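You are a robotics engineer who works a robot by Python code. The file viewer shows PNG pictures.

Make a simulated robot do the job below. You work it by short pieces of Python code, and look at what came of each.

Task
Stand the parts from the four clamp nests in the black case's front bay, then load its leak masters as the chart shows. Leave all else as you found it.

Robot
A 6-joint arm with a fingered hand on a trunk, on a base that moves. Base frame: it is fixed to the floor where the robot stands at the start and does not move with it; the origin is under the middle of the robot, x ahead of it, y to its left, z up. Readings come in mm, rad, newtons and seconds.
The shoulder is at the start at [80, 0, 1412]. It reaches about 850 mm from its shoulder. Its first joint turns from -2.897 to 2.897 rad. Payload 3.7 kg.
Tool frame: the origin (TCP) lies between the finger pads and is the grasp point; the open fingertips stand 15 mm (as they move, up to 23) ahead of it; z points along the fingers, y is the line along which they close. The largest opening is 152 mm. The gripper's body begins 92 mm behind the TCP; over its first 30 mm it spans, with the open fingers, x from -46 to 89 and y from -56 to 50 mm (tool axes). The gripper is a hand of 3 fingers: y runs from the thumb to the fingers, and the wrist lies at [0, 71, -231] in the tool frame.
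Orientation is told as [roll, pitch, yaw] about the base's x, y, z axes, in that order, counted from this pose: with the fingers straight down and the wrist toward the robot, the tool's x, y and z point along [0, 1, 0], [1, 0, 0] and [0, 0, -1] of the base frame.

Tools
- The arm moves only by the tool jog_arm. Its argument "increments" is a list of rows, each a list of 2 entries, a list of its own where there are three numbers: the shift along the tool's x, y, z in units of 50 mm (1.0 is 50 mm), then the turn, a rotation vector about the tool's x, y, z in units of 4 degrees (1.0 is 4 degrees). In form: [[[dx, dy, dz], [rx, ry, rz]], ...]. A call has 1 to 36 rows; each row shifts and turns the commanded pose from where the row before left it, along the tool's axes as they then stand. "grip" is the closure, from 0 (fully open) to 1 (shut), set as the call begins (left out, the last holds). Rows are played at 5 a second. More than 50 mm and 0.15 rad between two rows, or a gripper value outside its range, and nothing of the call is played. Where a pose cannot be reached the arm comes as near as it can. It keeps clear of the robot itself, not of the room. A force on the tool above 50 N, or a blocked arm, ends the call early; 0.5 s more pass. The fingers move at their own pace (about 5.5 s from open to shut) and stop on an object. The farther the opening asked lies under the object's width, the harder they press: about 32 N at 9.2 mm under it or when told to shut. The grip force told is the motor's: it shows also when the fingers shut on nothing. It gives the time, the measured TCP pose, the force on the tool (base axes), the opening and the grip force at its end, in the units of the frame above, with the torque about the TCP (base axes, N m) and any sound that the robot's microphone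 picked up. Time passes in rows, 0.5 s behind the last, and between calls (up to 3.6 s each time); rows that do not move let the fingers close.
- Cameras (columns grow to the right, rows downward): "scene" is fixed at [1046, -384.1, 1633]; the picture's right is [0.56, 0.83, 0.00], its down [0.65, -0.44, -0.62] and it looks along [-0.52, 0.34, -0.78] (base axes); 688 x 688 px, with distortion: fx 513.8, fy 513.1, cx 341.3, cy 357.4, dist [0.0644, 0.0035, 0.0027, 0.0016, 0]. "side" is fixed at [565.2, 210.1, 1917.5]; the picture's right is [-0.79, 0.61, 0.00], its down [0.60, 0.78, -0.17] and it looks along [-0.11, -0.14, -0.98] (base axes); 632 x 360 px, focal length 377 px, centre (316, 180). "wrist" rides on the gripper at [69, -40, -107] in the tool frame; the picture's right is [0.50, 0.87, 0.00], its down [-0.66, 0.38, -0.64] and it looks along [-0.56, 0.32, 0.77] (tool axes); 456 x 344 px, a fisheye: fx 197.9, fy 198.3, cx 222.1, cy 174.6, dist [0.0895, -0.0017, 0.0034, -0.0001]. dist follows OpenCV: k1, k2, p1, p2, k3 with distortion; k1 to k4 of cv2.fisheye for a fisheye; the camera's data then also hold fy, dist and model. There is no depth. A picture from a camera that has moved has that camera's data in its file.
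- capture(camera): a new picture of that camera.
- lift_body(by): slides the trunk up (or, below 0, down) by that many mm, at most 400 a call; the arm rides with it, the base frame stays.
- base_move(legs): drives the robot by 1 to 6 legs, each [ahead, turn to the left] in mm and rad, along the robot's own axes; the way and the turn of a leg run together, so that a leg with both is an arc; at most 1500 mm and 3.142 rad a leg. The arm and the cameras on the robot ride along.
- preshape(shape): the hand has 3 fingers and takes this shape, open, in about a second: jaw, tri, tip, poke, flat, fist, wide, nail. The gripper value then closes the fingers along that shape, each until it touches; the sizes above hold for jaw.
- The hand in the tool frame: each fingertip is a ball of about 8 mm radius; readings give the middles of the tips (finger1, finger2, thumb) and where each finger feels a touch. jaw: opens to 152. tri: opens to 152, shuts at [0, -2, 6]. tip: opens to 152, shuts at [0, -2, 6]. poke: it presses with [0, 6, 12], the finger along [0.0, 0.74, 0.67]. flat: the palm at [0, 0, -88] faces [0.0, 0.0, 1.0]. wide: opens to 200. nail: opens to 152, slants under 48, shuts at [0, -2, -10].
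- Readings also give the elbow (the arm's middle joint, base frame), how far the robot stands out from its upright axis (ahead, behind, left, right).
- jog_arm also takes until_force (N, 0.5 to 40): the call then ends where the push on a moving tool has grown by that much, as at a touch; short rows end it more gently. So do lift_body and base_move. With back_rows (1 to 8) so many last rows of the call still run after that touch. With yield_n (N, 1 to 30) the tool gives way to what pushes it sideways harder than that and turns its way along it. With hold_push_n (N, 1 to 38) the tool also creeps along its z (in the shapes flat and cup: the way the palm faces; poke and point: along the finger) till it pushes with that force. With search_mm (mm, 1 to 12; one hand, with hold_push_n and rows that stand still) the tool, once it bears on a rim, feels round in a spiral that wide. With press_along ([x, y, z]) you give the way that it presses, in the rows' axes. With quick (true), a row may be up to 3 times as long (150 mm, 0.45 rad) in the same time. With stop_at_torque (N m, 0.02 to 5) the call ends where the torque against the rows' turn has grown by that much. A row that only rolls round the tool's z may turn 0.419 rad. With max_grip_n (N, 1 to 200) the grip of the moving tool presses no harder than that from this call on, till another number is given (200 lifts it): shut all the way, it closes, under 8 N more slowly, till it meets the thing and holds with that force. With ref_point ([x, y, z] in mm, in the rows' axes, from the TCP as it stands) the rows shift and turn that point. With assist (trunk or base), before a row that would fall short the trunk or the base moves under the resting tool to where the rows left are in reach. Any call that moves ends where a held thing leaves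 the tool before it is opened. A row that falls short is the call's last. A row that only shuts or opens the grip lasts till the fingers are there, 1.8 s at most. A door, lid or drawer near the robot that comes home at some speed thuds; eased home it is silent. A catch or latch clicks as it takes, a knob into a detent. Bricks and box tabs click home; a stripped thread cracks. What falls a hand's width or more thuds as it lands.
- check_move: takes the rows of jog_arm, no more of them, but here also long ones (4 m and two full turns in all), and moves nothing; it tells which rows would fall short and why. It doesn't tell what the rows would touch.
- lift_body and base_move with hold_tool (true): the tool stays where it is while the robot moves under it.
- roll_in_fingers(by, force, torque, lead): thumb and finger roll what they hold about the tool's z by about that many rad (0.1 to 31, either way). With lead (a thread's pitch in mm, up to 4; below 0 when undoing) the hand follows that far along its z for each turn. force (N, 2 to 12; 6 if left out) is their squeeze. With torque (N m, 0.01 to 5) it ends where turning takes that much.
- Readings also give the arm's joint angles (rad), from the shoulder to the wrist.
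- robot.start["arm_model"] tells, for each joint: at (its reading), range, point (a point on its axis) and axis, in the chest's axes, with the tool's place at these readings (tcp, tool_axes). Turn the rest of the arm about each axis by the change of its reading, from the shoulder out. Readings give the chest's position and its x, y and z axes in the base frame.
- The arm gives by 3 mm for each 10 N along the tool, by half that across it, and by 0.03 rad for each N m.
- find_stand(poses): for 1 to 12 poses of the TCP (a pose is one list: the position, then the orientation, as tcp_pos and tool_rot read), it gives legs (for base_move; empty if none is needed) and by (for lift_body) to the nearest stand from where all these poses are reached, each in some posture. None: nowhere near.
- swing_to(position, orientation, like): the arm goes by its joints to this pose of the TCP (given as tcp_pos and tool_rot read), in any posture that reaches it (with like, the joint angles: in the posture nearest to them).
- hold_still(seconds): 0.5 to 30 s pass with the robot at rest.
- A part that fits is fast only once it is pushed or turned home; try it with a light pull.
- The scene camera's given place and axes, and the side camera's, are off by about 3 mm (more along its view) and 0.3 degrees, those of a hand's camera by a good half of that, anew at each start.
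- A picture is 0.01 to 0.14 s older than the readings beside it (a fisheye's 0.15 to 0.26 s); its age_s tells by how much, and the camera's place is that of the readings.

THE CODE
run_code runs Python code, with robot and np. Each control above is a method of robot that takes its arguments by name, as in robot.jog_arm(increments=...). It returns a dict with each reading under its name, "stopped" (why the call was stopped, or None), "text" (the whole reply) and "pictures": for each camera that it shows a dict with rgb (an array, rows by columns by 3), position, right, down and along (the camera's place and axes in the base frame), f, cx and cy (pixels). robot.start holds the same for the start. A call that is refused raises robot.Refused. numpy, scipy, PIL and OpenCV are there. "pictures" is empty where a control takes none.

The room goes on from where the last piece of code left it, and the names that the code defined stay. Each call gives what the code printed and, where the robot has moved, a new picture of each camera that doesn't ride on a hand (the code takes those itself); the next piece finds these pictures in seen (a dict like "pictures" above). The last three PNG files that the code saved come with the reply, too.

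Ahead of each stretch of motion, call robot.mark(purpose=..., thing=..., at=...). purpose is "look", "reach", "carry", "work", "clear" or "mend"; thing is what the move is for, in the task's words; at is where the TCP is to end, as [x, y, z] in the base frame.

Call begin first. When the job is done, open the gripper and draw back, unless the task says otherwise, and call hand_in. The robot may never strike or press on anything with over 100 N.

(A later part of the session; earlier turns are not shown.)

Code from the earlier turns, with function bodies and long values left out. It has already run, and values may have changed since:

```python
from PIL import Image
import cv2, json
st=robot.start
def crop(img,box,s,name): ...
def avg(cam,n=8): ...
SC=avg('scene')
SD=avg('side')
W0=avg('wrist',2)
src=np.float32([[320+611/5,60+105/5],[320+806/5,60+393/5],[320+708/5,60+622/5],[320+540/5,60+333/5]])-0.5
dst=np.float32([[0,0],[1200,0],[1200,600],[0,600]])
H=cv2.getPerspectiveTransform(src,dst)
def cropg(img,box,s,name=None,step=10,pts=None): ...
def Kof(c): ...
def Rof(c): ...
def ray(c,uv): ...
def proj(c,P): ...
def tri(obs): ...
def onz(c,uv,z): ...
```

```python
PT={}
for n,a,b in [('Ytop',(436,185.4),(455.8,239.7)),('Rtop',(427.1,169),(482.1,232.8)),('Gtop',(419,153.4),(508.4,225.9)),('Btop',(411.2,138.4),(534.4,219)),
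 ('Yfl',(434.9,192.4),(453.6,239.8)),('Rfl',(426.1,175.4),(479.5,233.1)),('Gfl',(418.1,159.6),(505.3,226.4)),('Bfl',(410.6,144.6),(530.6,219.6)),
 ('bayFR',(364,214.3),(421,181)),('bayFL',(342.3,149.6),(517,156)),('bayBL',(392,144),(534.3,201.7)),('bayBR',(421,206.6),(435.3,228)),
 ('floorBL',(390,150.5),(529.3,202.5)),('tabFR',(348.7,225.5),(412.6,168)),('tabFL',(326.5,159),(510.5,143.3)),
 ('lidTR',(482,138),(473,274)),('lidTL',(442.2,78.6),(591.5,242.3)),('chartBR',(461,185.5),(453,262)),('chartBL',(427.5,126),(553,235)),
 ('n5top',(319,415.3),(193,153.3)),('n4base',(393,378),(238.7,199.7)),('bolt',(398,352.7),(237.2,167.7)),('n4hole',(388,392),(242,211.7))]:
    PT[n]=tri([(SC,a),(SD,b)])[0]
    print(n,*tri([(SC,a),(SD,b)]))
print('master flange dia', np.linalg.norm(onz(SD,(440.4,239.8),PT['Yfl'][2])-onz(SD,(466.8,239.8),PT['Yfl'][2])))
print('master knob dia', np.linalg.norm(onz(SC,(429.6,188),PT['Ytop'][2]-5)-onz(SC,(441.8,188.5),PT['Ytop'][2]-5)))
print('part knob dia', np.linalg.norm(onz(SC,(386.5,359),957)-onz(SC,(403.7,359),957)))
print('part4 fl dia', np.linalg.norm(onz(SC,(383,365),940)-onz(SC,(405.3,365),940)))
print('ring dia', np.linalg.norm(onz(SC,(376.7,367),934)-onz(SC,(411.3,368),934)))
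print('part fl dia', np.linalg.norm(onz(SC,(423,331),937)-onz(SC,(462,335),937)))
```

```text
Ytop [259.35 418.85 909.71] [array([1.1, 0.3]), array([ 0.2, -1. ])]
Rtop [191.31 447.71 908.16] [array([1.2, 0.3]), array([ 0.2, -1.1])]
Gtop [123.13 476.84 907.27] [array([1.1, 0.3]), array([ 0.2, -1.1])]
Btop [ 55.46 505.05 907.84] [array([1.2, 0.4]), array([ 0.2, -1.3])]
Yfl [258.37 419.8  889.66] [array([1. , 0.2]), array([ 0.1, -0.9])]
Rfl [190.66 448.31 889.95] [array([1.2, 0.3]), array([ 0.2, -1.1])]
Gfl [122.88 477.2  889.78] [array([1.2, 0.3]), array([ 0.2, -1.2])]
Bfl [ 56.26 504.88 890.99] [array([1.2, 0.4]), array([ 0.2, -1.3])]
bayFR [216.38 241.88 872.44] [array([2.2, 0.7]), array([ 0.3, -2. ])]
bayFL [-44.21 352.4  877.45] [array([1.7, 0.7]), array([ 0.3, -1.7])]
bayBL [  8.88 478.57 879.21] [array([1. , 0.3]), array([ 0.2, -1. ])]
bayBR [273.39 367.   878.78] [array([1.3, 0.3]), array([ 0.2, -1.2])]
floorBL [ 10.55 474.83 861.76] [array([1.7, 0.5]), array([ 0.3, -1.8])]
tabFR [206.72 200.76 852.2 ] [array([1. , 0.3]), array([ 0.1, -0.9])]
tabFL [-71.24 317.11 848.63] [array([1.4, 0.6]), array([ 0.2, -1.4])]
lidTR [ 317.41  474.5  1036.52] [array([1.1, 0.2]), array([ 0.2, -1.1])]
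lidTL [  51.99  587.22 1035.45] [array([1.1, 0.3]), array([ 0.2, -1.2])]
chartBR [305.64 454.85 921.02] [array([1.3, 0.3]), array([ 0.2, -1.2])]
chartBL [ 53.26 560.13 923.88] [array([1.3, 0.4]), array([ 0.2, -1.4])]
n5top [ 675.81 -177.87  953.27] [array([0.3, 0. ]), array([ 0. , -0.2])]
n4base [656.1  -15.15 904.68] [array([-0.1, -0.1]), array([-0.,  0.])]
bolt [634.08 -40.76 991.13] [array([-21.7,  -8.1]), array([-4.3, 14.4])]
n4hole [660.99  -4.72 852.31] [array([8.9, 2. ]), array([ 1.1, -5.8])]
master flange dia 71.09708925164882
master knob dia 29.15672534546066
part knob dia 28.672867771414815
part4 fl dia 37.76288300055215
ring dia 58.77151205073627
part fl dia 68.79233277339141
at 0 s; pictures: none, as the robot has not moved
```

```python
from scipy.spatial.transform import Rotation as Rot, Slerp
from scipy.optimize import least_squares
AM=st['arm_model']; q0=np.array(AM['at']); AX=np.array(AM['axis']); PN=np.array(AM['point']); RG=np.array(AM['range'])
R0=np.array([[0,1,0],[1,0,0],[0,0,-1.]]).T
def Rtool(rpy): return Rot.from_euler('xyz',rpy).as_matrix()@R0
def rpy_of(R): return Rot.from_matrix(R@R0.T).as_euler('xyz')
def fk(q,pts=False):
    R=np.eye(3);t=np.zeros(3);P=[]
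    for i in range(7):
        P.append(R@PN[i]+t)
        if i==2: continue
        Ri=Rot.from_rotvec(AX[i]/np.linalg.norm(AX[i])*(q[i]-q0[i])).as_matrix()
        t=t+R@(PN[i]-Ri@PN[i]); R=R@Ri
    p=R@np.array(AM['tcp'])+t; Rt=R@np.array(AM['tool_axes']).T
    return (p,Rt,np.array(P)) if pts else (p,Rt)
IDX=[0,1,3,4,5,6]
def ik(p,R,chest,qi):
    def f(x):
        q=np.zeros(7);q[IDX]=x;pp,RR=fk(q)
        return np.r_[(pp+chest-p),300*Rot.from_matrix(RR@R.T).as_rotvec()]
    lo=RG[IDX,0]-0.005;hi=RG[IDX,1]+0.005
    s=least_squares(f,np.clip(np.array(qi)[IDX],lo+1e-4,hi-1e-4),bounds=(lo,hi),max_nfev=60)
    q=np.zeros(7);q[IDX]=s.x
    return q,np.linalg.norm(s.fun)
places={'n1':(620,332,958),'n1h':(620,332,1040),'n4':(655,-14,958),'n4h':(655,-14,1040),'bayR':(205,320,908),'bayL':(20,400,908),'bayM':(110,340,908),'bayH':(110,340,1020),'Y':(259,419,908),'B':(56,505,908)}
for dz in (0,-80,-130):
    ch=np.array([0,0,1411.6+dz]); print('dz',dz)
    for n,p in places.items():
        ok=[]
        az=np.arctan2(p[1],p[0]-80)
        for yaw in range(0,360,20):
            best=None
            for q5 in (-0.6,0.6):
                q,e=ik(np.array(p,float),Rtool([0,0,np.radians(yaw)]),ch,[-az,0.8,0,0.8,q5,-1.2,((np.radians(yaw)-az)%(2*np.pi)-np.pi)*(1 if q5>0 else -1)*0.8])
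                if e<1: best=q;break
            if best is None:
                for q7 in (-2.5,0,2.5):
                    q,e=ik(np.array(p,float),Rtool([0,0,np.radians(yaw)]),ch,[-az,0.8,0,0.8,0,-1.2,q7])
                    if e<1: best=q;break
            if best is not None: ok.append(f"{yaw}({best[5]:.1f},{best[6]:.1f})")
        print(n,int(np.degrees(az)),' '.join(ok))
```

```text
dz 0
n1 31 200(-0.7,-2.8) 220(-0.6,2.9)
n1h 31 180(-1.2,-2.5) 200(-1.1,-2.9) 220(-1.1,3.0) 240(-1.1,2.5) 260(-1.2,2.1)
n4 -1 100(-1.3,-1.5) 120(-1.3,-1.9) 140(-1.2,-2.3) 160(-1.1,-2.7) 200(-1.1,2.7) 220(-1.2,2.3) 240(-1.3,1.9)
n4h -1 80(-1.7,-1.3) 100(-1.7,-1.8) 120(-1.6,-2.1) 140(-1.5,-2.5) 160(-1.4,-2.8) 200(-1.4,2.8) 220(-1.5,2.4) 240(-1.6,2.1) 260(-1.7,1.7)
bayR 68 160(-2.0,-1.7) 180(-1.8,-1.9) 200(-1.6,-2.2) 220(-1.4,-2.6) 240(-1.3,-3.0) 260(-1.3,2.9) 280(-1.4,2.5) 300(-1.6,2.2) 320(-1.8,1.9) 340(-2.0,1.6)
bayL 98 0(-1.8,1.7) 20(-2.0,1.5) 180(-2.0,-1.5) 200(-1.8,-1.8) 220(-1.6,-2.1) 240(-1.4,-2.4) 260(-1.3,-2.8) 300(-1.3,2.7) 320(-1.4,2.3) 340(-1.6,2.0)
bayM 84 180(-1.9,-1.7) 200(-1.7,-2.0) 220(-1.5,-2.3) 240(-1.4,-2.6) 280(-1.3,2.8) 300(-1.4,2.5) 320(-1.6,2.1) 340(-1.8,1.9)
bayH 84 220(-1.9,-2.5) 240(-1.8,-2.8) 280(-1.7,2.9) 300(-1.8,2.6) 320(-2.0,2.4)
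Y 66 0(-2.0,1.2) 140(-1.9,-1.3) 160(-1.8,-1.6) 180(-1.6,-1.9) 200(-1.4,-2.2) 220(-1.3,-2.6) 240(-1.2,-3.0) 260(-1.2,2.9) 280(-1.3,2.5) 300(-1.5,2.1) 320(-1.6,1.8) 340(-1.8,1.5)
B 92 0(-1.6,1.5) 20(-1.7,1.2) 160(-1.7,-1.0) 180(-1.7,-1.4) 200(-1.5,-1.7) 220(-1.4,-2.1) 240(-1.2,-2.4) 260(-1.1,-2.9) 280(-1.1,3.0) 300(-1.2,2.6) 320(-1.3,2.2) 340(-1.5,1.8)
dz -80
n1 31 180(-1.1,-2.5) 200(-1.1,-2.9) 220(-1.1,3.0) 240(-1.1,2.5) 260(-1.1,2.1)
n1h 31 160(-1.4,-2.2) 180(-1.4,-2.6) 200(-1.3,-2.9) 220(-1.3,3.0) 240(-1.4,2.6) 260(-1.4,2.2)
n4 -1 80(-1.7,-1.3) 100(-1.7,-1.8) 120(-1.6,-2.1) 140(-1.4,-2.5) 160(-1.4,-2.8) 200(-1.4,2.8) 220(-1.5,2.4) 240(-1.6,2.1) 260(-1.7,1.7)
n4h -1 80(-2.0,-1.5) 100(-1.9,-1.9) 120(-1.7,-2.2) 140(-1.6,-2.5) 160(-1.6,-2.9) 200(-1.6,2.8) 220(-1.7,2.5) 240(-1.8,2.2) 260(-1.9,1.9) 280(-2.0,1.5)
bayR 68 180(-2.0,-2.1) 200(-1.8,-2.4) 220(-1.7,-2.7) 240(-1.6,-3.0) 260(-1.6,3.0) 280(-1.7,2.6) 300(-1.8,2.4) 320(-2.0,2.1)
bayL 98 0(-2.0,1.9) 200(-2.0,-2.0) 220(-1.8,-2.2) 240(-1.7,-2.5) 260(-1.6,-2.8) 300(-1.6,2.8) 320(-1.7,2.5) 340(-1.8,2.2)
bayM 84 200(-1.9,-2.2) 220(-1.8,-2.5) 240(-1.7,-2.7) 280(-1.6,2.9) 300(-1.7,2.6) 320(-1.9,2.3)
bayH 84 
Y 66 160(-2.0,-1.8) 180(-1.8,-2.1) 200(-1.6,-2.4) 220(-1.5,-2.7) 260(-1.5,2.9) 280(-1.6,2.6) 300(-1.7,2.3) 320(-1.9,2.0)
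B 92 0(-1.9,1.7) 20(-2.0,1.4) 80(-2.0,0.2) 100(-2.0,-0.1) 180(-1.9,-1.6) 200(-1.7,-1.9) 220(-1.6,-2.2) 240(-1.5,-2.6) 260(-1.4,-2.9) 280(-1.4,3.0) 300(-1.4,2.7) 320(-1.6,2.3) 340(-1.7,2.0)
dz -130
n1 31 160(-1.3,-2.1) 180(-1.3,-2.5) 200(-1.2,-2.9) 220(-1.2,3.0) 240(-1.3,2.6) 260(-1.3,2.2)
n1h 31 160(-1.5,-2.2) 180(-1.5,-2.6) 200(-1.4,-2.9) 220(-1.4,3.0) 240(-1.5,2.7) 260(-1.5,2.3)
n4 -1 80(-1.9,-1.5) 100(-1.8,-1.9) 120(-1.7,-2.2) 140(-1.6,-2.5) 160(-1.5,-2.8) 200(-1.5,2.8) 220(-1.6,2.5) 240(-1.7,2.1) 260(-1.8,1.8) 280(-1.9,1.4)
n4h -1 100(-1.9,-2.0) 120(-1.8,-2.3) 140(-1.7,-2.6) 160(-1.7,-2.9) 200(-1.7,2.8) 220(-1.7,2.6) 240(-1.8,2.3) 260(-1.9,1.9)
bayR 68 200(-2.0,-2.5) 220(-1.9,-2.8) 260(-1.8,3.0) 280(-1.9,2.7) 300(-2.0,2.5)
bayL 98 220(-1.9,-2.4) 240(-1.8,-2.6) 260(-1.7,-2.9) 300(-1.8,2.8) 320(-1.8,2.6) 340(-2.0,2.3)
bayM 84 220(-1.9,-2.6) 240(-1.9,-2.8) 280(-1.8,2.9) 300(-1.9,2.7) 320(-2.0,2.4)
bayH 84 
Y 66 180(-1.9,-2.2) 200(-1.8,-2.5) 220(-1.7,-2.7) 260(-1.6,2.9) 280(-1.7,2.7) 300(-1.8,2.4) 320(-2.0,2.1)
B 92 0(-2.0,1.8) 200(-1.9,-2.0) 220(-1.7,-2.3) 240(-1.6,-2.6) 260(-1.5,-2.9) 300(-1.6,2.7) 320(-1.7,2.4) 340(-1.8,2.1)
at 0 s; pictures: none, as the robot has not moved
```

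```python
from scipy.interpolate import BSpline
LAST=dict(st)
def upd(r,show=True):
    global LAST
    LAST=r
    if show:
        print({k:r.get(k) for k in ('stopped','time','tcp_pos','tool_rot','force','wrist_torque','width','finger_force','fingertips','joint angles','chest position')})
        ex=[l for l in r['text'].split('\n') if not l.startswith(('time','tcp_pos','tool_rot','force:','wrist_t','width','finger_f','shape','fingertips','joint an','elbow','trunk tr','robot x','stands','chest'))]
        if ex: print('  >>',' | '.join(ex))
    return r
def cur():
    return np.array(LAST['tcp_pos'],float),Rtool(LAST['tool_rot'])
def curyaw(): return np.degrees(LAST['tool_rot'][2])%360 if abs(LAST['tool_rot'][2])>0.5 else np.degrees(LAST['tool_rot'][2])
def path(ctrl,vmax=42,wmax=7.0,acc=12,v0=0,v1=0):
    # ctrl: control points [x,y,z,yawdeg] of a quadratic B-spline; gives one pose per row
    C=np.array(ctrl,float);n=len(C);k=min(2,n-1)
    t=np.r_[[0]*k,np.linspace(0,1,n-k+1),[1]*k]; S=BSpline(t,C,k)(np.linspace(0,1,1500))
    d=np.diff(S,axis=0); ds=np.maximum(np.maximum(np.linalg.norm(d[:,:3],axis=1),np.abs(d[:,3])*vmax/wmax),1e-9)
    s=np.r_[0,np.cumsum(ds)];L=s[-1];sm=(s[1:]+s[:-1])/2
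    v=np.minimum(vmax,np.minimum(np.sqrt(v0**2+2*acc*sm),np.sqrt(v1**2+2*acc*(L-sm))))
    T=np.r_[0,np.cumsum(ds/v)];N=max(1,int(np.ceil(T[-1])))
    tt=np.linspace(0,T[-1],N+1)[1:]
    return np.stack([np.interp(tt,T,S[:,i]) for i in range(4)],1)
def rows_of(poses,start=None):
    p,R=start if start is not None else cur(); rows=[]
    for P in poses:
        R2=Rtool([0,0,np.radians(P[3])])
        rows.append([[float(x) for x in R.T@(P[:3]-p)/50],[float(x) for x in np.degrees(Rot.from_matrix(R.T@R2).as_rotvec())/4]])
        p,R=P[:3],R2
    return rows
def simul(poses,q=None,chest=None,verbose=False):
    q=np.array(LAST['joint angles']) if q is None else q; ch=np.array(LAST['chest position']) if chest is None else chest
    Q=[];E=[]
    for P in poses:
        q,e=ik(P[:3],Rtool([0,0,np.radians(P[3])]),ch,q);Q.append(q);E.append(e)
        if verbose: print(P,q,round(e,1),fk(q,True)[2][3]+ch)
    Q=np.array(Q)
    print('rows',len(poses),'maxerr %.1f'%max(E),'qmin',Q.min(0),'qmax',Q.max(0),'maxstep %.2f'%(np.abs(np.diff(Q,axis=0)).max() if len(Q)>1 else 0))
    return q
def here(): return list(LAST['tcp_pos'])+[curyaw()]
for n,a,b in [('benchcorner',(273,427),(204,131.5)),('sens',(290,456),(172,140.5)),('blk',(348,383.5),(223.5,170.3)),('post',(358.3,429),(178.3,175.3)),('lowfix',(302,410),(258.7,152.8)),('p6',(497,368),(205.5,258)),('p7',(440,481),(133,216.5)),('cup',(392,463),(154,193.5)),('cl4',(424.2,386),(205.5,213.2))]:
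    print(n,*tri([(SC,a),(SD,b)]))
P1=path([here(),[450,-320,950,30],[540,-220,1040,85],[655,-14,1060,140],[655,-14,1020,140]])
simul(P1,verbose=True)
print(robot.check_move(increments=rows_of(P1))['text'])
```

```text
benchcorner [ 621.91 -234.99  895.84] [array([0.6, 0.1]), array([ 0. , -0.4])]
sens [ 702.92 -247.24  937.87] [array([-0.1, -0.1]), array([-0.,  0.])]
blk [639.49 -98.31 933.14] [array([0.4, 0.1]), array([ 0. , -0.3])]
post [ 736.51 -146.62  968.44] [array([0.3, 0. ]), array([ 0. , -0.2])]
lowfix [ 531.6  -136.13  743.26] [array([0.3, 0.1]), array([ 0. , -0.2])]
p6 [ 786.7    72.82 1012.4 ] [array([1.3, 0.2]), array([ 0.3, -0.8])]
p7 [ 874.47 -115.16 1003.07] [array([-0.2, -0.1]), array([-0. ,  0.1])]
cup [ 810.16 -141.66  976.08] [array([-0.1, -0.1]), array([-0.,  0.])]
cl4 [734.64 -21.48 978.35] [array([ 0., -0.]), array([ 0., -0.])]
[ 409.08 -353.62  924.26    1.18] [ 0.72  0.82  0.    0.69 -0.5  -2.01 -0.84] 0.2 [ 285.4  -181.07 1205.35]
[ 413.5  -349.92  927.12    4.27] [ 0.71  0.81  0.    0.72 -0.52 -2.01 -0.89] 0.7 [ 286.52 -176.35 1202.41]
[ 420.74 -343.72  932.      9.3 ] [ 0.68  0.79  0.    0.78 -0.56 -2.01 -0.97] 1.2 [ 287.84 -168.46 1197.28]
[ 430.5  -335.08  938.94   15.96] [ 0.65  0.77  0.    0.86 -0.6  -2.01 -1.08] 0.9 [ 288.78 -157.68 1190.12]
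[ 440.71 -325.68  946.65   22.83] [ 0.61  0.74  0.    0.94 -0.64 -2.01 -1.19] 0.0 [ 289.58 -146.87 1183.55]
[ 451.1  -315.77  954.96   29.7 ] [ 0.58  0.72  0.    1.01 -0.68 -2.   -1.3 ] 0.0 [ 291.03 -137.07 1178.83]
[ 461.66 -305.32  963.87   36.57] [ 0.54  0.71  0.    1.07 -0.7  -1.98 -1.4 ] 0.0 [ 292.6  -127.71 1174.98]
[ 472.41 -294.32  973.42   43.44] [ 0.51  0.69  0.    1.13 -0.72 -1.96 -1.5 ] 0.0 [ 294.38 -118.78 1171.96]
[ 483.34 -282.75  983.61   50.31] [ 0.47  0.69  0.    1.19 -0.74 -1.94 -1.6 ] 0.0 [ 296.48 -110.28 1169.79]
[ 494.47 -270.58  994.47   57.18] [ 0.44  0.68  0.    1.24 -0.75 -1.92 -1.7 ] 0.0 [ 298.98 -102.19 1168.5 ]
[ 505.89 -257.34 1005.22   64.05] [ 0.4   0.68  0.    1.29 -0.75 -1.9  -1.79] 0.0 [ 301.87  -94.16 1167.88]
[ 517.7  -242.45 1014.87   70.92] [ 0.36  0.68  0.    1.33 -0.74 -1.88 -1.88] 0.0 [ 304.98  -85.79 1167.65]
[ 529.9  -225.91 1023.43   77.79] [ 0.32  0.68  0.    1.36 -0.73 -1.85 -1.96] 0.0 [ 308.3   -77.05 1167.83]
[ 542.48 -207.71 1030.9    84.66] [ 0.28  0.68  0.    1.38 -0.71 -1.83 -2.03] 0.0 [ 311.85  -67.9  1168.46]
[ 555.46 -187.85 1037.28   91.53] [ 0.24  0.69  0.    1.4  -0.69 -1.8  -2.1 ] 0.0 [ 315.62  -58.32 1169.61]
[ 568.83 -166.34 1042.57   98.39] [ 0.2   0.69  0.    1.41 -0.67 -1.77 -2.16] 0.0 [ 319.62  -48.29 1171.34]
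[ 582.59 -143.18 1046.76  105.26] [ 0.15  0.7   0.    1.4  -0.64 -1.74 -2.22] 0.0 [ 323.9   -37.79 1173.78]
[ 596.73 -118.37 1049.87  112.13] [ 0.11  0.72  0.    1.39 -0.61 -1.7  -2.27] 0.0 [ 328.48  -26.8  1177.07]
[ 611.1   -92.64 1051.73  119.  ] [ 0.06  0.73  0.    1.36 -0.58 -1.66 -2.32] 0.0 [ 333.3   -15.69 1181.25]
[ 625.46  -66.91 1051.65  125.87] [ 0.02  0.75  0.    1.33 -0.54 -1.6  -2.37] 0.0 [ 338.09   -4.9  1186.15]
[ 639.29  -42.15 1048.16  132.49] [-0.02  0.77  0.    1.27 -0.5  -1.54 -2.41] 0.0 [ 342.42    5.16 1191.22]
[ 649.56  -23.75 1039.88  137.4 ] [-0.05  0.78  0.    1.21 -0.48 -1.47 -2.43] 0.0 [ 344.88   12.38 1194.47]
[ 654.6   -14.71 1026.3   139.81] [-0.06  0.78  0.    1.16 -0.47 -1.42 -2.43] 0.0 [ 344.5    15.75 1194.23]
[ 655.  -14. 1020.  140.] [-0.06  0.78  0.    1.15 -0.47 -1.4  -2.43] 0.0 [ 343.56   15.96 1193.11]
rows 24 maxerr 1.2 qmin [-0.06  0.68  0.    0.69 -0.75 -2.01 -2.43] qmax [ 0.72  0.82  0.    1.41 -0.47 -1.4  -0.84] maxstep 0.11
every row is in reach
fingertips at the last pose, as now bent (base frame): [[577.0, -42.0, 1013.0], [671.0, 69.0, 1013.0], [720.0, -67.0, 1013.0]]
at 0 s; pictures: scene, side
```

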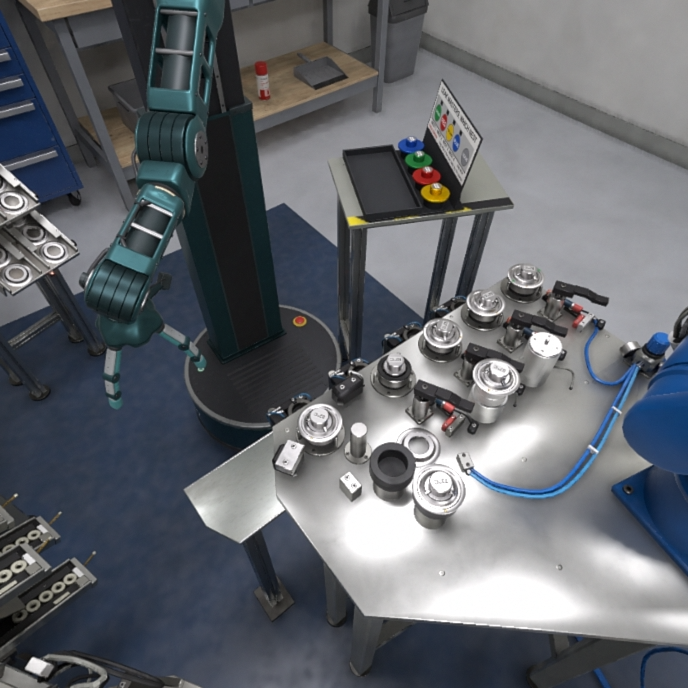

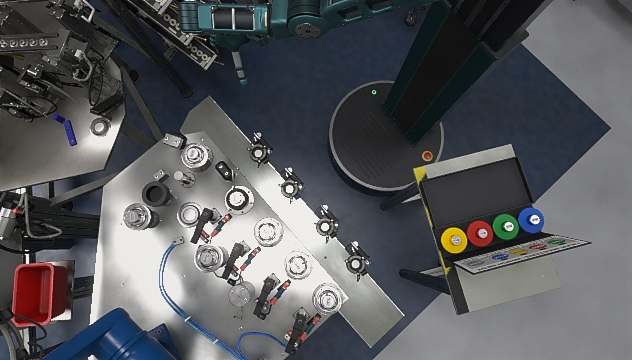

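```python
U=(PT['Bfl']-PT['Yfl'])[:2];U/=np.linalg.norm(U);V=np.array([U[1],-U[0]]);print(U,V)
for n in PT: print(n,np.round([PT[n][:2]@U,PT[n][:2]@V,PT[n][2]],1))
tests=[(620,332,950,185),(620,332,950,195),(620,332,1030,195),(631,218,950,175),(205,330,905,215),(205,330,1000,215),(140,340,1000,225),(80,380,1000,230),(20,400,1000,235),(259,419,900,200),(259,419,990,200),(56,505,900,205),(56,505,990,205),(56,440,990,205),(400,300,1030,200),(330,300,1020,210)]
for dz in (0,-30,-50):
    print(dz)
    for t in tests:
        az=np.arctan2(t[1],t[0]-80)
        q,e=ik(np.array(t[:3],float),Rtool([0,0,np.radians(t[3])]),np.array([0,0,1411.6+dz]),[-az,0.8,0,1,-0.3,-1.3,-2.5])
        print('  ',t,q,round(e,1),fk(q,True)[2][3]+[0,0,1411.6+dz])
```

```text
[-0.92  0.39] [0.39 0.92]
Ytop [-76.5 486.7 909.7]
Rtop [ -2.6 486.9 908.2]
Gtop [ 71.5 487.3 907.3]
Btop [144.8 487.  907.8]
Yfl [-75.3 487.2 889.7]
Rfl [ -1.8 487.2 890. ]
Gfl [ 71.9 487.5 889.8]
Bfl [144.  487.2 891. ]
bayFR [-105.6  306.9  872.4]
bayFL [177.5 307.6 877.4]
bayBL [177.5 444.5 879.2]
bayBR [-109.6  444.3  878.8]
floorBL [174.5 441.7 861.8]
tabFR [-112.6  265.2  852.2]
tabFL [188.7 264.6 848.6]
lidTR [-108.4  560.5 1036.5]
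lidTL [ 179.9  561.4 1035.5]
chartBR [-105.2  537.8  921. ]
chartBL [168.2 536.9 923.9]
n5top [-691.9   98.3  953.3]
n4base [-610.6  240.6  904.7]
bolt [-600.2  208.4  991.1]
n4hole [-611.   252.1  852.3]
0
   (620, 332, 950, 185) [-0.61  1.08  0.    0.24 -0.49 -0.73 -2.35] 7.8 [ 341.09  181.08 1282.  ]
   (620, 332, 950, 195) [-0.59  1.08  0.    0.24 -0.34 -0.66 -2.62] 3.9 [ 344.37  175.89 1281.52]
   (620, 332, 1030, 195) [-0.59  0.98  0.    0.77 -0.23 -1.08 -2.78] 0.0 [ 331.94  167.69 1249.9 ]
   (631, 218, 950, 175) [-0.44  0.79  0.    0.86 -0.38 -1.05 -2.53] 0.0 [ 321.6   112.84 1195.71]
   (205, 330, 905, 215) [-1.34  0.02  0.    1.93 -0.45 -1.41 -2.46] 0.0 [  89.21   40.   1071.04]
   (205, 330, 1000, 215) [-1.34  0.14  0.    2.18 -0.45 -1.74 -2.62] 0.0 [  98.3    79.23 1078.33]
   (140, 340, 1000, 225) [-1.54  0.12  0.    2.21 -0.46 -1.75 -2.61] 0.0 [  82.56   75.32 1076.94]
   (80, 380, 1000, 230) [-1.71  0.22  0.    2.07 -0.51 -1.75 -2.53] 0.0 [  65.06  106.96 1085.98]
   (20, 400, 1000, 235) [-1.86  0.29  0.    1.96 -0.53 -1.74 -2.47] 0.0 [  43.22  125.07 1094.26]
   (259, 419, 900, 200) [-1.29  0.34  0.    1.47 -0.56 -1.39 -2.21] 0.0 [ 120.52  142.37 1102.09]
   (259, 419, 990, 200) [-1.29  0.41  0.    1.71 -0.55 -1.65 -2.38] 0.0 [ 126.35  162.82 1113.17]
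   (56, 505, 900, 205) [-1.75  0.59  0.    1.05 -0.68 -1.46 -1.81] 0.0 [  39.92  216.04 1148.04]
   (56, 505, 990, 205) [-1.75  0.62  0.    1.33 -0.68 -1.71 -2.01] 0.0 [  38.5   223.66 1154.7 ]
   (56, 440, 990, 205) [-1.78  0.44  0.    1.67 -0.71 -1.84 -2.09] 0.0 [  42.94  172.46 1117.32]
   (400, 300, 1030, 200) [-0.83  0.38  0.    1.94 -0.3  -1.68 -2.8 ] 0.0 [ 187.72  117.33 1107.74]
   (330, 300, 1020, 210) [-0.95  0.24  0.    2.12 -0.27 -1.71 -2.84] 0.0 [ 147.45   94.72 1088.85]
-30
   (620, 332, 950, 185) [-0.61  1.07  0.    0.37 -0.43 -0.86 -2.44] 0.0 [ 340.    180.57 1249.12]
   (620, 332, 950, 195) [-0.59  1.    0.    0.52 -0.27 -0.87 -2.71] 0.0 [ 335.29  169.93 1227.66]
   (620, 332, 1030, 195) [-0.59  0.99  0.    0.85 -0.22 -1.18 -2.8 ] 0.0 [ 333.85  168.96 1224.25]
   (631, 218, 950, 175) [-0.44  0.79  0.    0.97 -0.36 -1.16 -2.58] 0.0 [ 321.58  112.83 1165.68]
   (205, 330, 905, 215) [-1.34  0.04  0.    2.02 -0.45 -1.51 -2.51] 0.0 [  91.25   48.8  1042.25]
   (205, 330, 1000, 215) [-1.34  0.2   0.    2.24 -0.46 -1.85 -2.67] 0.0 [ 102.74   98.36 1053.74]
   (140, 340, 1000, 225) [-1.54  0.18  0.    2.27 -0.48 -1.86 -2.67] 0.0 [  83.25   95.44 1052.11]
   (80, 380, 1000, 230) [-1.71  0.27  0.    2.12 -0.52 -1.84 -2.59] 0.0 [  62.64  124.24 1062.29]
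   (20, 400, 1000, 235) [-1.86  0.34  0.    2.02 -0.55 -1.83 -2.53] 0.0 [  38.81  140.08 1071.14]
   (259, 419, 900, 200) [-1.29  0.36  0.    1.56 -0.55 -1.48 -2.27] 0.0 [ 121.76  146.72 1074.29]
   (259, 419, 990, 200) [-1.29  0.45  0.    1.77 -0.56 -1.73 -2.43] 0.0 [ 129.55  174.03 1090.09]
   (56, 505, 900, 205) [-1.75  0.59  0.    1.16 -0.67 -1.55 -1.88] 0.0 [  39.97  215.77 1117.81]
   (56, 505, 990, 205) [-1.75  0.65  0.    1.4  -0.69 -1.78 -2.07] 0.0 [  37.19  230.75 1131.26]
   (56, 440, 990, 205) [-1.78  0.48  0.    1.73 -0.73 -1.91 -2.15] 0.0 [  40.6   183.35 1094.27]
   (400, 300, 1030, 200) [-0.83  0.43  0.    1.99 -0.31 -1.77 -2.83] 0.0 [ 198.83  129.4  1086.91]
   (330, 300, 1020, 210) [-0.95  0.3   0.    2.17 -0.28 -1.81 -2.87] 0.0 [ 158.72  110.51 1066.51]
-50
   (620, 332, 950, 185) [-0.61  1.02  0.    0.56 -0.39 -0.99 -2.5 ] 0.0 [ 334.25  176.58 1213.53]
   (620, 332, 950, 195) [-0.59  0.98  0.    0.65 -0.25 -0.97 -2.74] 0.0 [ 332.42  168.02 1200.98]
   (620, 332, 1030, 195) [-0.59  1.01  0.    0.89 -0.22 -1.24 -2.82] 0.0 [ 335.95  170.36 1209.24]
   (631, 218, 950, 175) [-0.44  0.79  0.    1.03 -0.35 -1.22 -2.6 ] 0.0 [ 323.06  113.52 1147.71]
   (205, 330, 905, 215) [-1.34  0.07  0.    2.08 -0.44 -1.58 -2.54] 0.0 [  93.04   56.51 1023.51]
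   (205, 330, 1000, 215) [-1.34  0.24  0.    2.28 -0.48 -1.92 -2.71] 0.0 [ 106.06  112.73 1038.63]
   (140, 340, 1000, 225) [-1.54  0.23  0.    2.3  -0.49 -1.93 -2.71] 0.0 [  83.77  110.58 1036.87]
   (80, 380, 1000, 230) [-1.71  0.31  0.    2.16 -0.53 -1.91 -2.63] 0.0 [  60.84  137.12 1047.69]
   (20, 400, 1000, 235) [-1.86  0.37  0.    2.05 -0.56 -1.89 -2.57] 0.0 [  35.53  151.22 1056.86]
   (259, 419, 900, 200) [-1.29  0.37  0.    1.62 -0.55 -1.54 -2.31] 0.0 [ 122.99  151.05 1056.57]
   (259, 419, 990, 200) [-1.29  0.48  0.    1.8  -0.56 -1.79 -2.46] 0.0 [ 131.95  182.47 1075.71]
   (56, 505, 900, 205) [-1.75  0.6   0.    1.23 -0.67 -1.61 -1.92] 0.0 [  39.68  217.31 1099.12]
   (56, 505, 990, 205) [-1.75  0.67  0.    1.43 -0.7  -1.83 -2.11] 0.0 [  36.15  236.36 1116.73]
   (56, 440, 990, 205) [-1.78  0.5   0.    1.76 -0.74 -1.96 -2.2 ] 0.0 [  38.83  191.56 1079.93]
   (400, 300, 1030, 200) [-0.83  0.48  0.    2.01 -0.31 -1.83 -2.85] 0.0 [ 206.81  138.08 1074.26]
   (330, 300, 1020, 210) [-0.95  0.35  0.    2.2  -0.28 -1.88 -2.9 ] 0.0 [ 166.94  122.04 1052.98]
at 0 s; pictures: none, as the robot has not moved
```

```python
WP={}
def wrist(name,n=4):
    WP[name]=avg('wrist',n); WP[name]['state']=dict(LAST); return WP[name]
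P1=path([here(),[450,-320,948,31],[540,-220,1040,85],[630,-50,1055,132],[655,-14,1050,140]])
simul(P1)
robot.mark(purpose='reach',thing='part in clamp nest 4',at=[655,-14,958])
r=upd(robot.jog_arm(increments=rows_of(P1),grip=0.66))
if not r['stopped']:
    wrist('n4_a')
    r=upd(robot.lift_body(by=-40))
    w=wrist('n4_b')
    cropg(WP['n4_a']['rgb'],(0,0,456,344),2.6,'a.png',step=20)
    cropg(w['rgb'],(0,0,456,344),2.6,'b.png',step=20)
```

```text
rows 24 maxerr 0.7 qmin [-0.06  0.68  0.    0.69 -0.74 -2.01 -2.47] qmax [ 0.72  0.82  0.    1.42 -0.46 -1.48 -0.84] maxstep 0.11
{'stopped': None, 'time': 5.2, 'tcp_pos': [653.3, -13.8, 1049.7], 'tool_rot': [0.006, -0.002, 2.439], 'force': [-1.1, 0.0, 0.6], 'wrist_torque': [0.01, 0.03, 0.01], 'width': 50.7, 'finger_force': 0.1, 'fingertips': [[29.4, 17.5, 5.0], [-29.1, 17.8, 5.4], [0.1, -34.2, 5.8]], 'joint angles': [-0.061, 0.805, 0.0, 1.206, -0.463, -1.482, -2.468], 'chest position': [-0.2, 0.3, 1411.6]}
  >> joints allow a turn about the tool's z of: [1.047, -0.524]
{'stopped': None, 'time': 6.3, 'tcp_pos': [654.6, -13.8, 1010.3], 'tool_rot': [0.003, -0.002, 2.438], 'force': [0.1, 0.3, -0.8], 'wrist_torque': [-0.02, 0.0, -0.02], 'width': 50.7, 'finger_force': 0.0, 'fingertips': [[29.4, 17.5, 5.0], [-29.1, 17.8, 5.4], [0.1, -34.2, 5.8]], 'joint angles': [-0.059, 0.806, 0.0, 1.206, -0.463, -1.48, -2.464], 'chest position': [-1.0, -0.3, 1372.1]}
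at 6 s; pictures: scene, side, a.png, b.png
```

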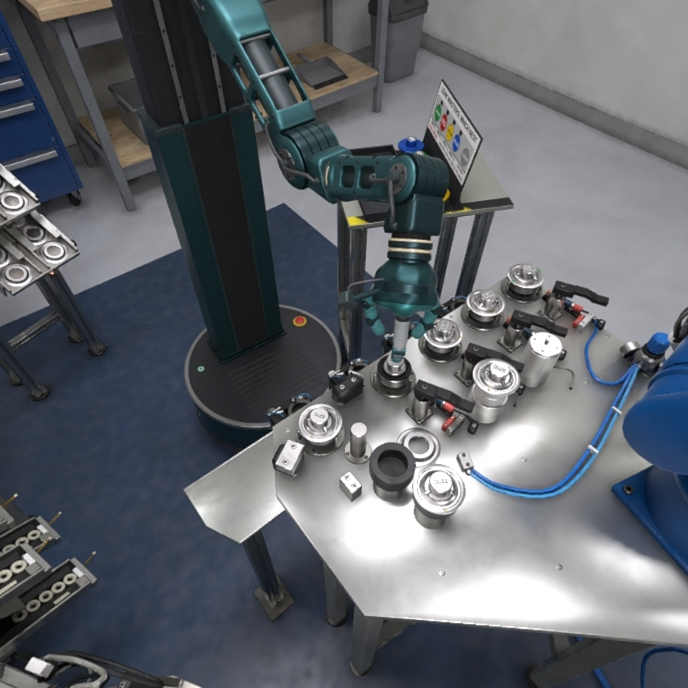

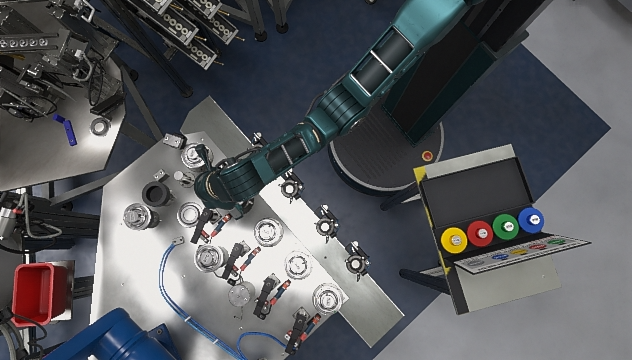

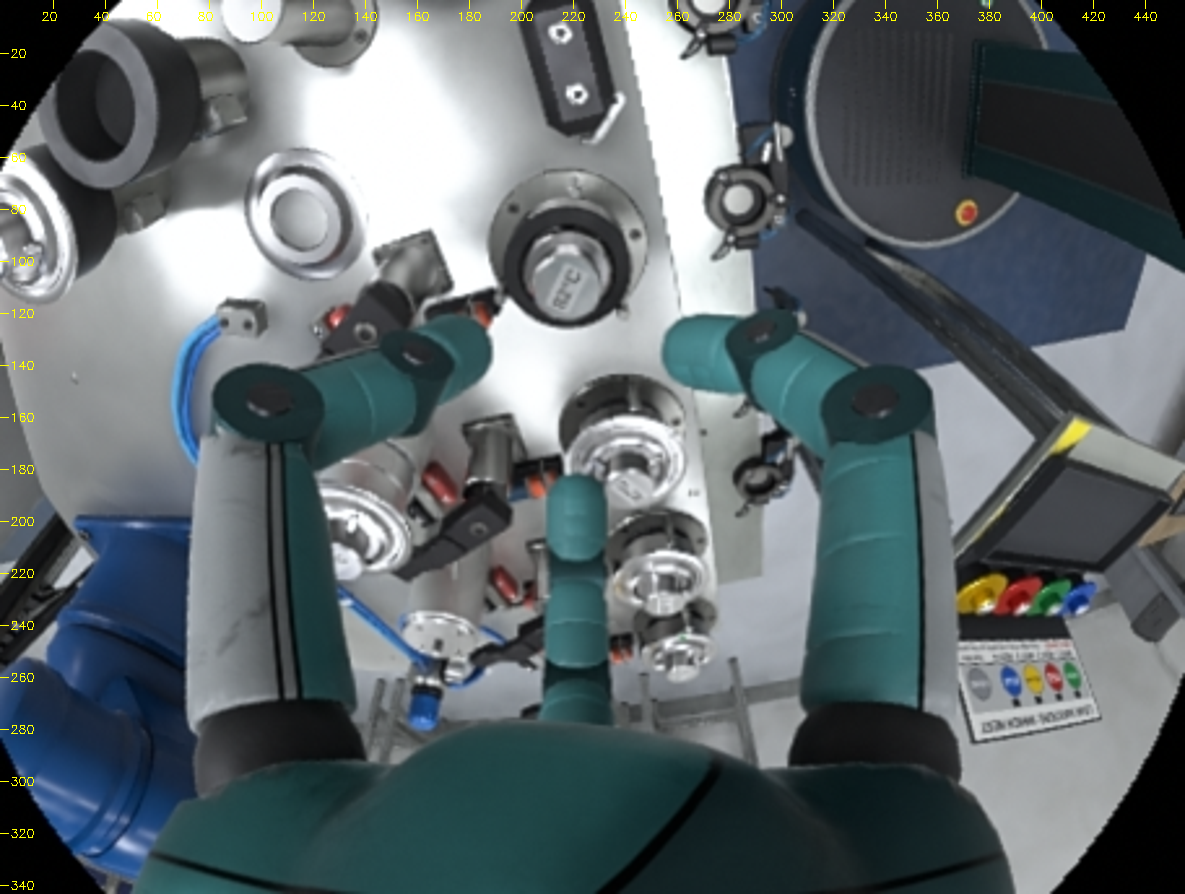

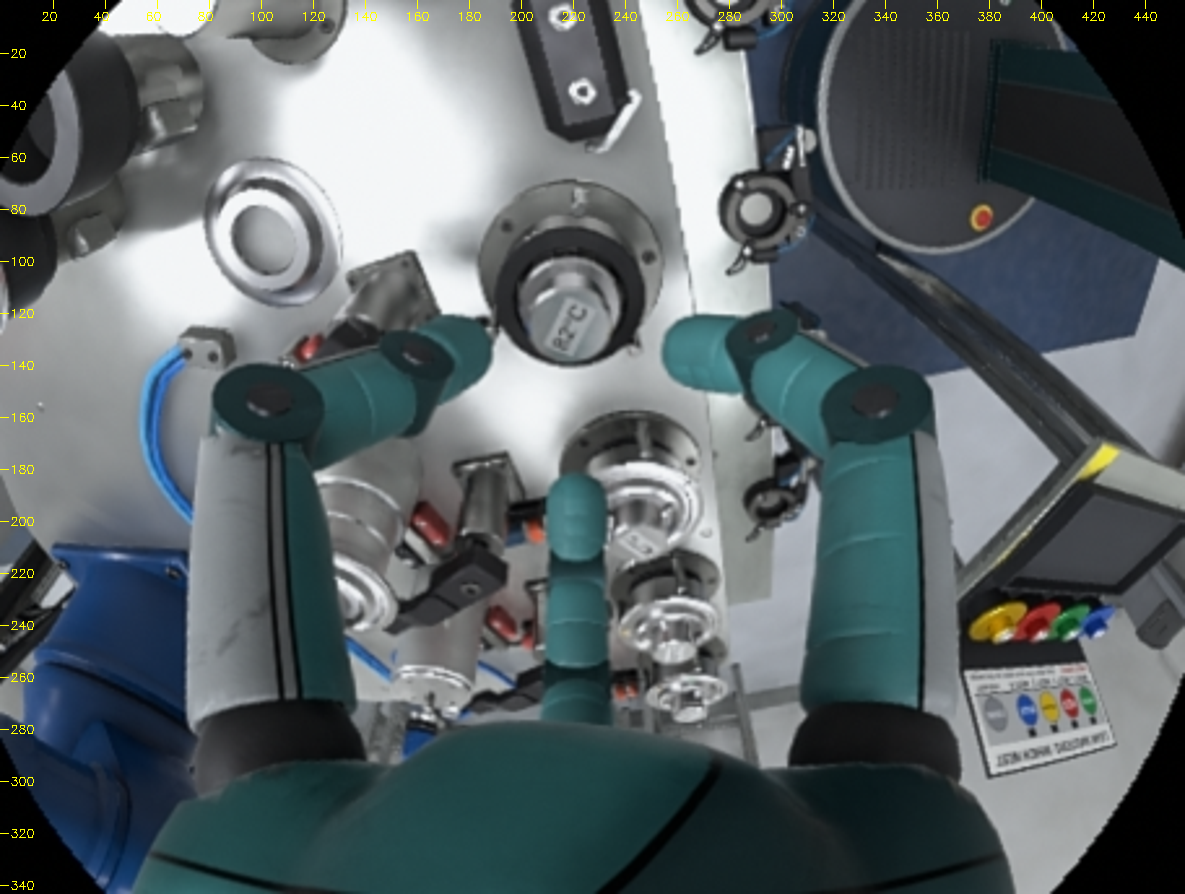

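```python
def ortho(c,ctr,z,half=50,s=6,circles=(),grid=10):
    # top view: picture right = -y, picture up = +x
    n=int(2*half*s); g=(np.arange(n)+0.5)/s-half
    X=ctr[0]-g[:,None]+0*g[None,:]; Y=ctr[1]-g[None,:]+0*g[:,None]
    uv=proj(c,np.c_[X.ravel(),Y.ravel(),np.full(n*n,z)]).reshape(n,n,2).astype(np.float32)
    a=cv2.remap(c['rgb'],uv[...,0],uv[...,1],cv2.INTER_CUBIC)
    for k in range(-int(half//grid),int(half//grid)+1):
        p=int((k*grid+half)*s); cv2.line(a,(p,0),(p,6),(255,255,0)); cv2.line(a,(0,p),(6,p),(255,255,0))
    cv2.drawMarker(a,(n//2,n//2),(255,0,0),0,10)
    for r in circles:
        for t in np.linspace(0,2*np.pi,36,endpoint=False): cv2.circle(a,(int(round(n/2+r*s*np.cos(t))),int(round(n/2+r*s*np.sin(t)))),1,(255,0,0),-1)
    return a
def tipsw(s):
    return np.array(s['tcp_pos'])+np.array(s['fingertips'])@Rtool(s['tool_rot']).T
w=WP['n4_b'];wa=WP['n4_a']
A=cropg(w['rgb'],(160,60,290,220),6,pts=[(proj(w,tipsw(w['state'])),(255,0,0))])
B=cropg(wa['rgb'],(160,60,290,220),6,pts=[(proj(wa,tipsw(wa['state'])),(255,0,0))])
Image.fromarray(np.hstack([A,B])).save('a.png')
c=(655,-14)
Image.fromarray(np.vstack([np.hstack([ortho(k,c,z,40,5,cs) for k in (w,wa,SC,SD)]) for z,cs in ((956,(14,)),(933,(29,)),(902,(39,)))])).save('b.png')
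S1=avg('scene',4)
cropg(S1['rgb'],(330,250,470,400),7,'c.png',pts=[(proj(S1,tipsw(LAST)),(255,0,0))])
```

```text
at 6 s; pictures: a.png, b.png, c.png
```

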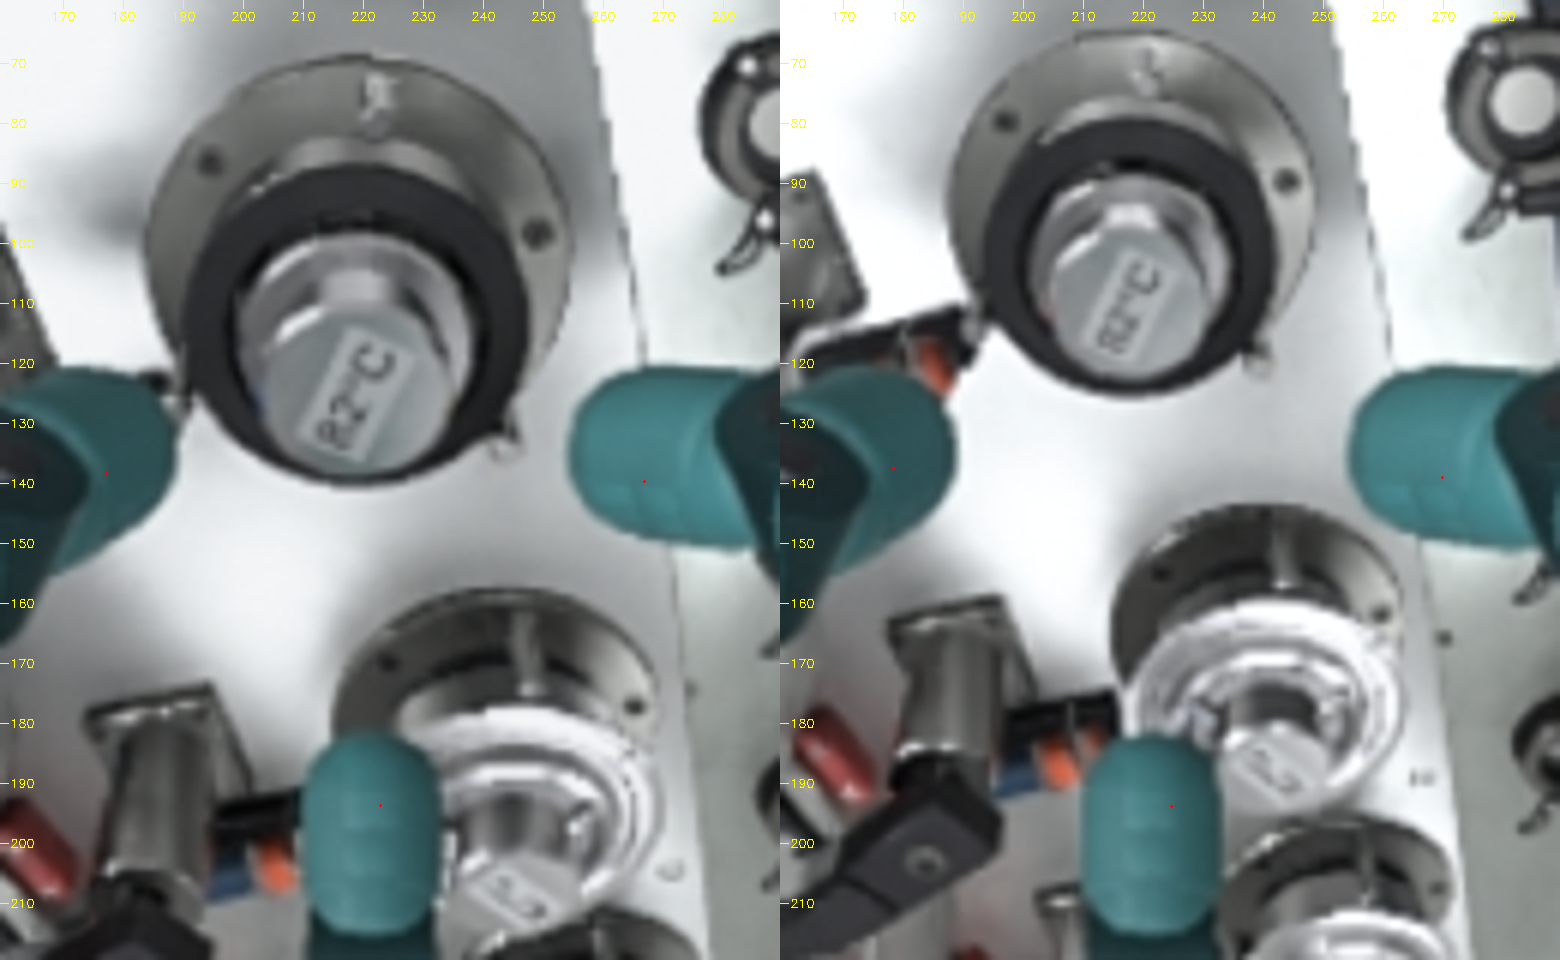

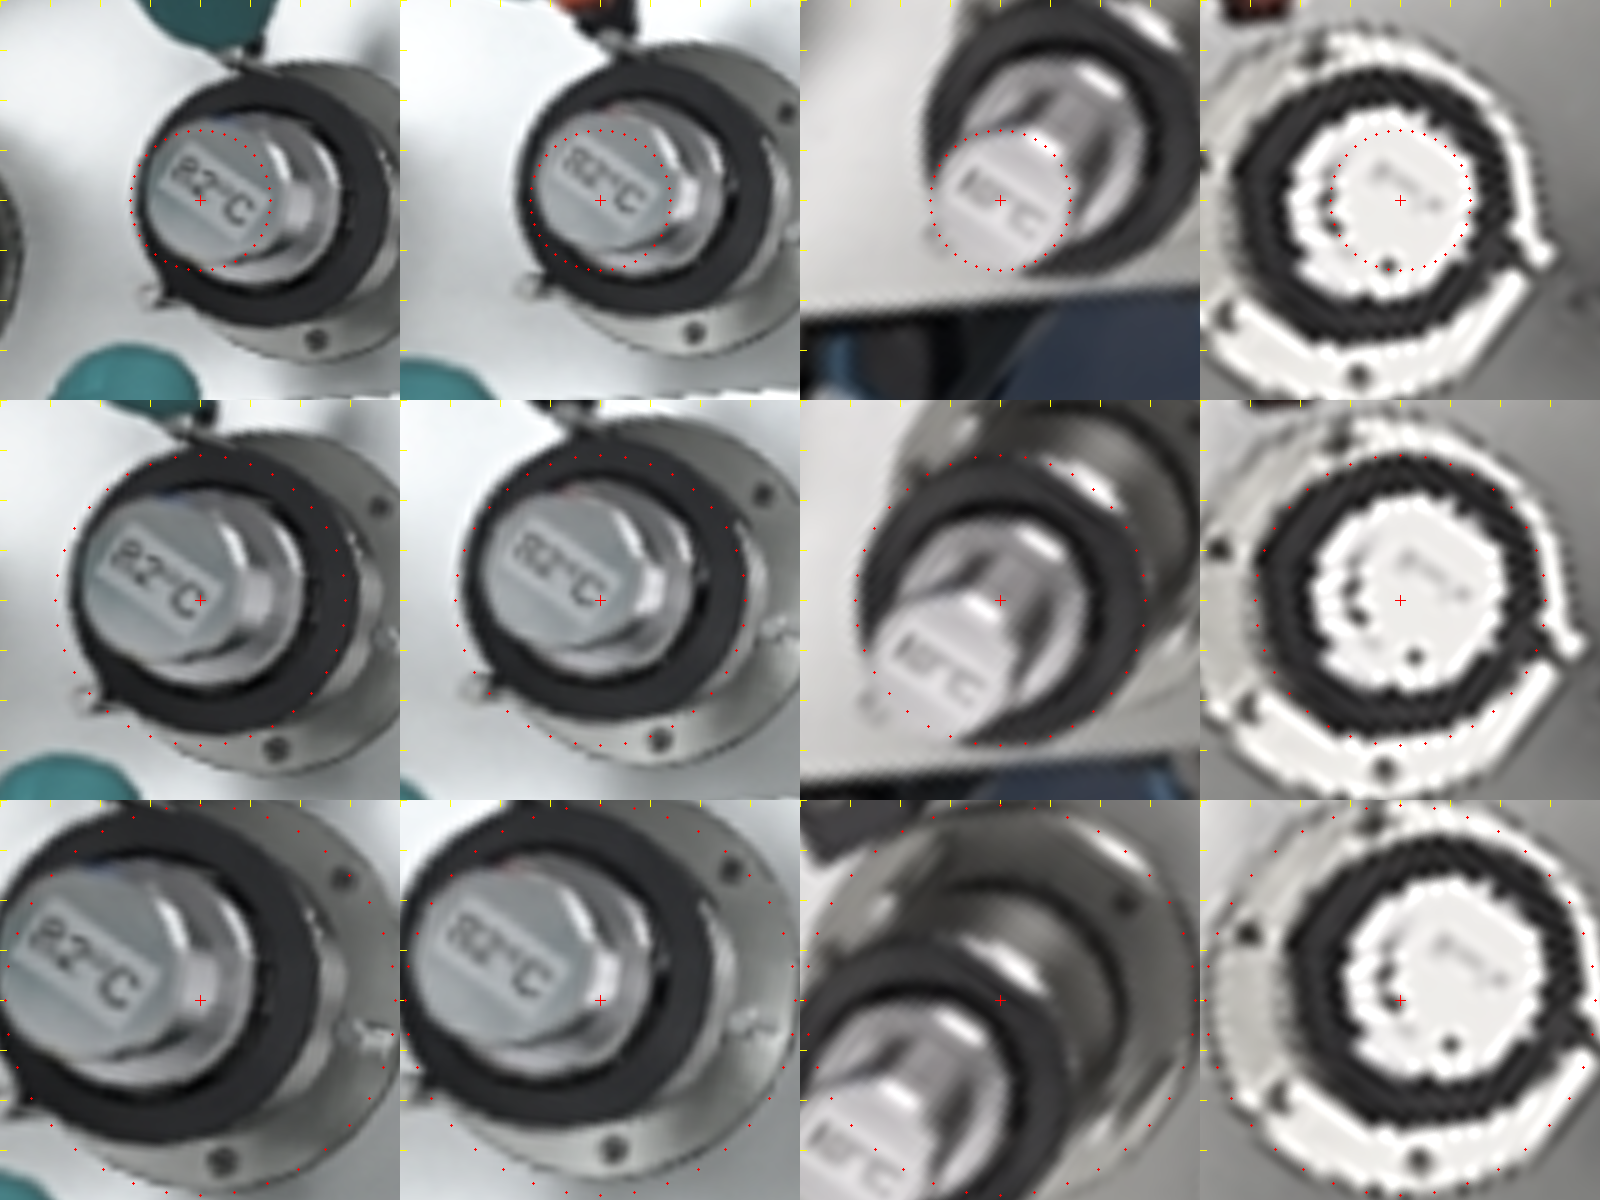

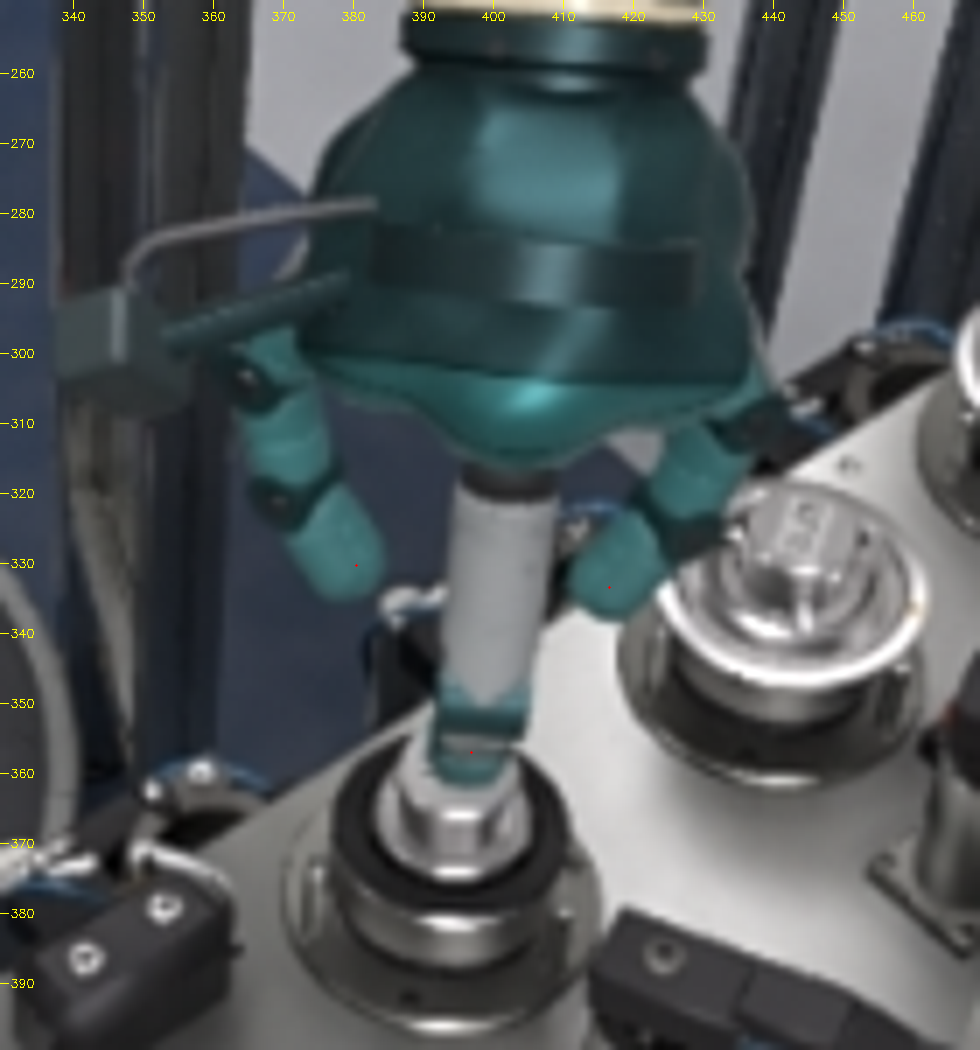

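```python
CMD=np.array([655,-14,1010,140.]); LOG=[]
def cpose(): return CMD[:3].copy(),Rtool([0,0,np.radians(CMD[3])])
def run(poses,**kw):
    global CMD
    poses=np.atleast_2d(np.array(poses,float))
    r=upd(robot.jog_arm(increments=rows_of(poses,cpose()),**kw))
    if r['stopped']:
        print('STOPPED',r['stopped'])
        CMD=np.r_[r['tcp_pos'],np.degrees(r['tool_rot'][2])%360]
    else:
        CMD=poses[-1].copy(); e=np.r_[np.array(r['tcp_pos'])-CMD[:3],r['tool_rot'][0]*1000,r['tool_rot'][1]*1000,np.degrees(r['tool_rot'][2])%360-CMD[3]]
        LOG.append(np.r_[CMD,e]); print('  meas-cmd',e)
    return r
def go(ctrl,vmax=42,acc=12,wmax=7.0,**kw): return run(path([CMD]+list(ctrl),vmax=vmax,acc=acc,wmax=wmax),**kw)
def grip(g,n=1,**kw): return run([CMD]*n,grip=g,**kw)
def tipcentre(s=None):
    T=np.array((s or LAST)['fingertips']); f=lambda x:np.hypot(T[:,0]-x[0],T[:,1]-x[1])-x[2]
    return least_squares(f,[0,0,22.]).x
robot.mark(purpose='reach',thing='part in clamp nest 4',at=[655.5,-14.5,954])
r=go([[655.5,-14.5,954,140]],vmax=25,acc=8)
w=wrist('n4_c')
S1=avg('scene',4)
cropg(S1['rgb'],(330,290,470,420),7,'b.png',pts=[(proj(S1,tipsw(LAST)),(255,0,0))])
cropg(w['rgb'],(140,80,300,230),6,'a.png',pts=[(proj(w,tipsw(LAST)),(255,0,0))])
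```

```text
{'stopped': None, 'time': 8.0, 'tcp_pos': [655.8, -13.7, 952.5], 'tool_rot': [0.005, -0.003, 2.438], 'force': [0.8, -0.1, -0.4], 'wrist_torque': [0.0, 0.0, -0.02], 'width': 50.7, 'finger_force': 0.0, 'fingertips': [[29.4, 17.5, 5.0], [-29.1, 17.8, 5.4], [0.1, -34.2, 5.8]], 'joint angles': [-0.059, 0.761, 0.0, 1.072, -0.476, -1.321, -2.384], 'chest position': [-0.7, -0.4, 1372.1]}
  >> joints allow a turn about the tool's z of: [0.698, -0.524]
  meas-cmd [ 0.3   0.8  -1.5   5.   -3.   -0.31]
at 8 s; pictures: scene, side, b.png, a.png
```

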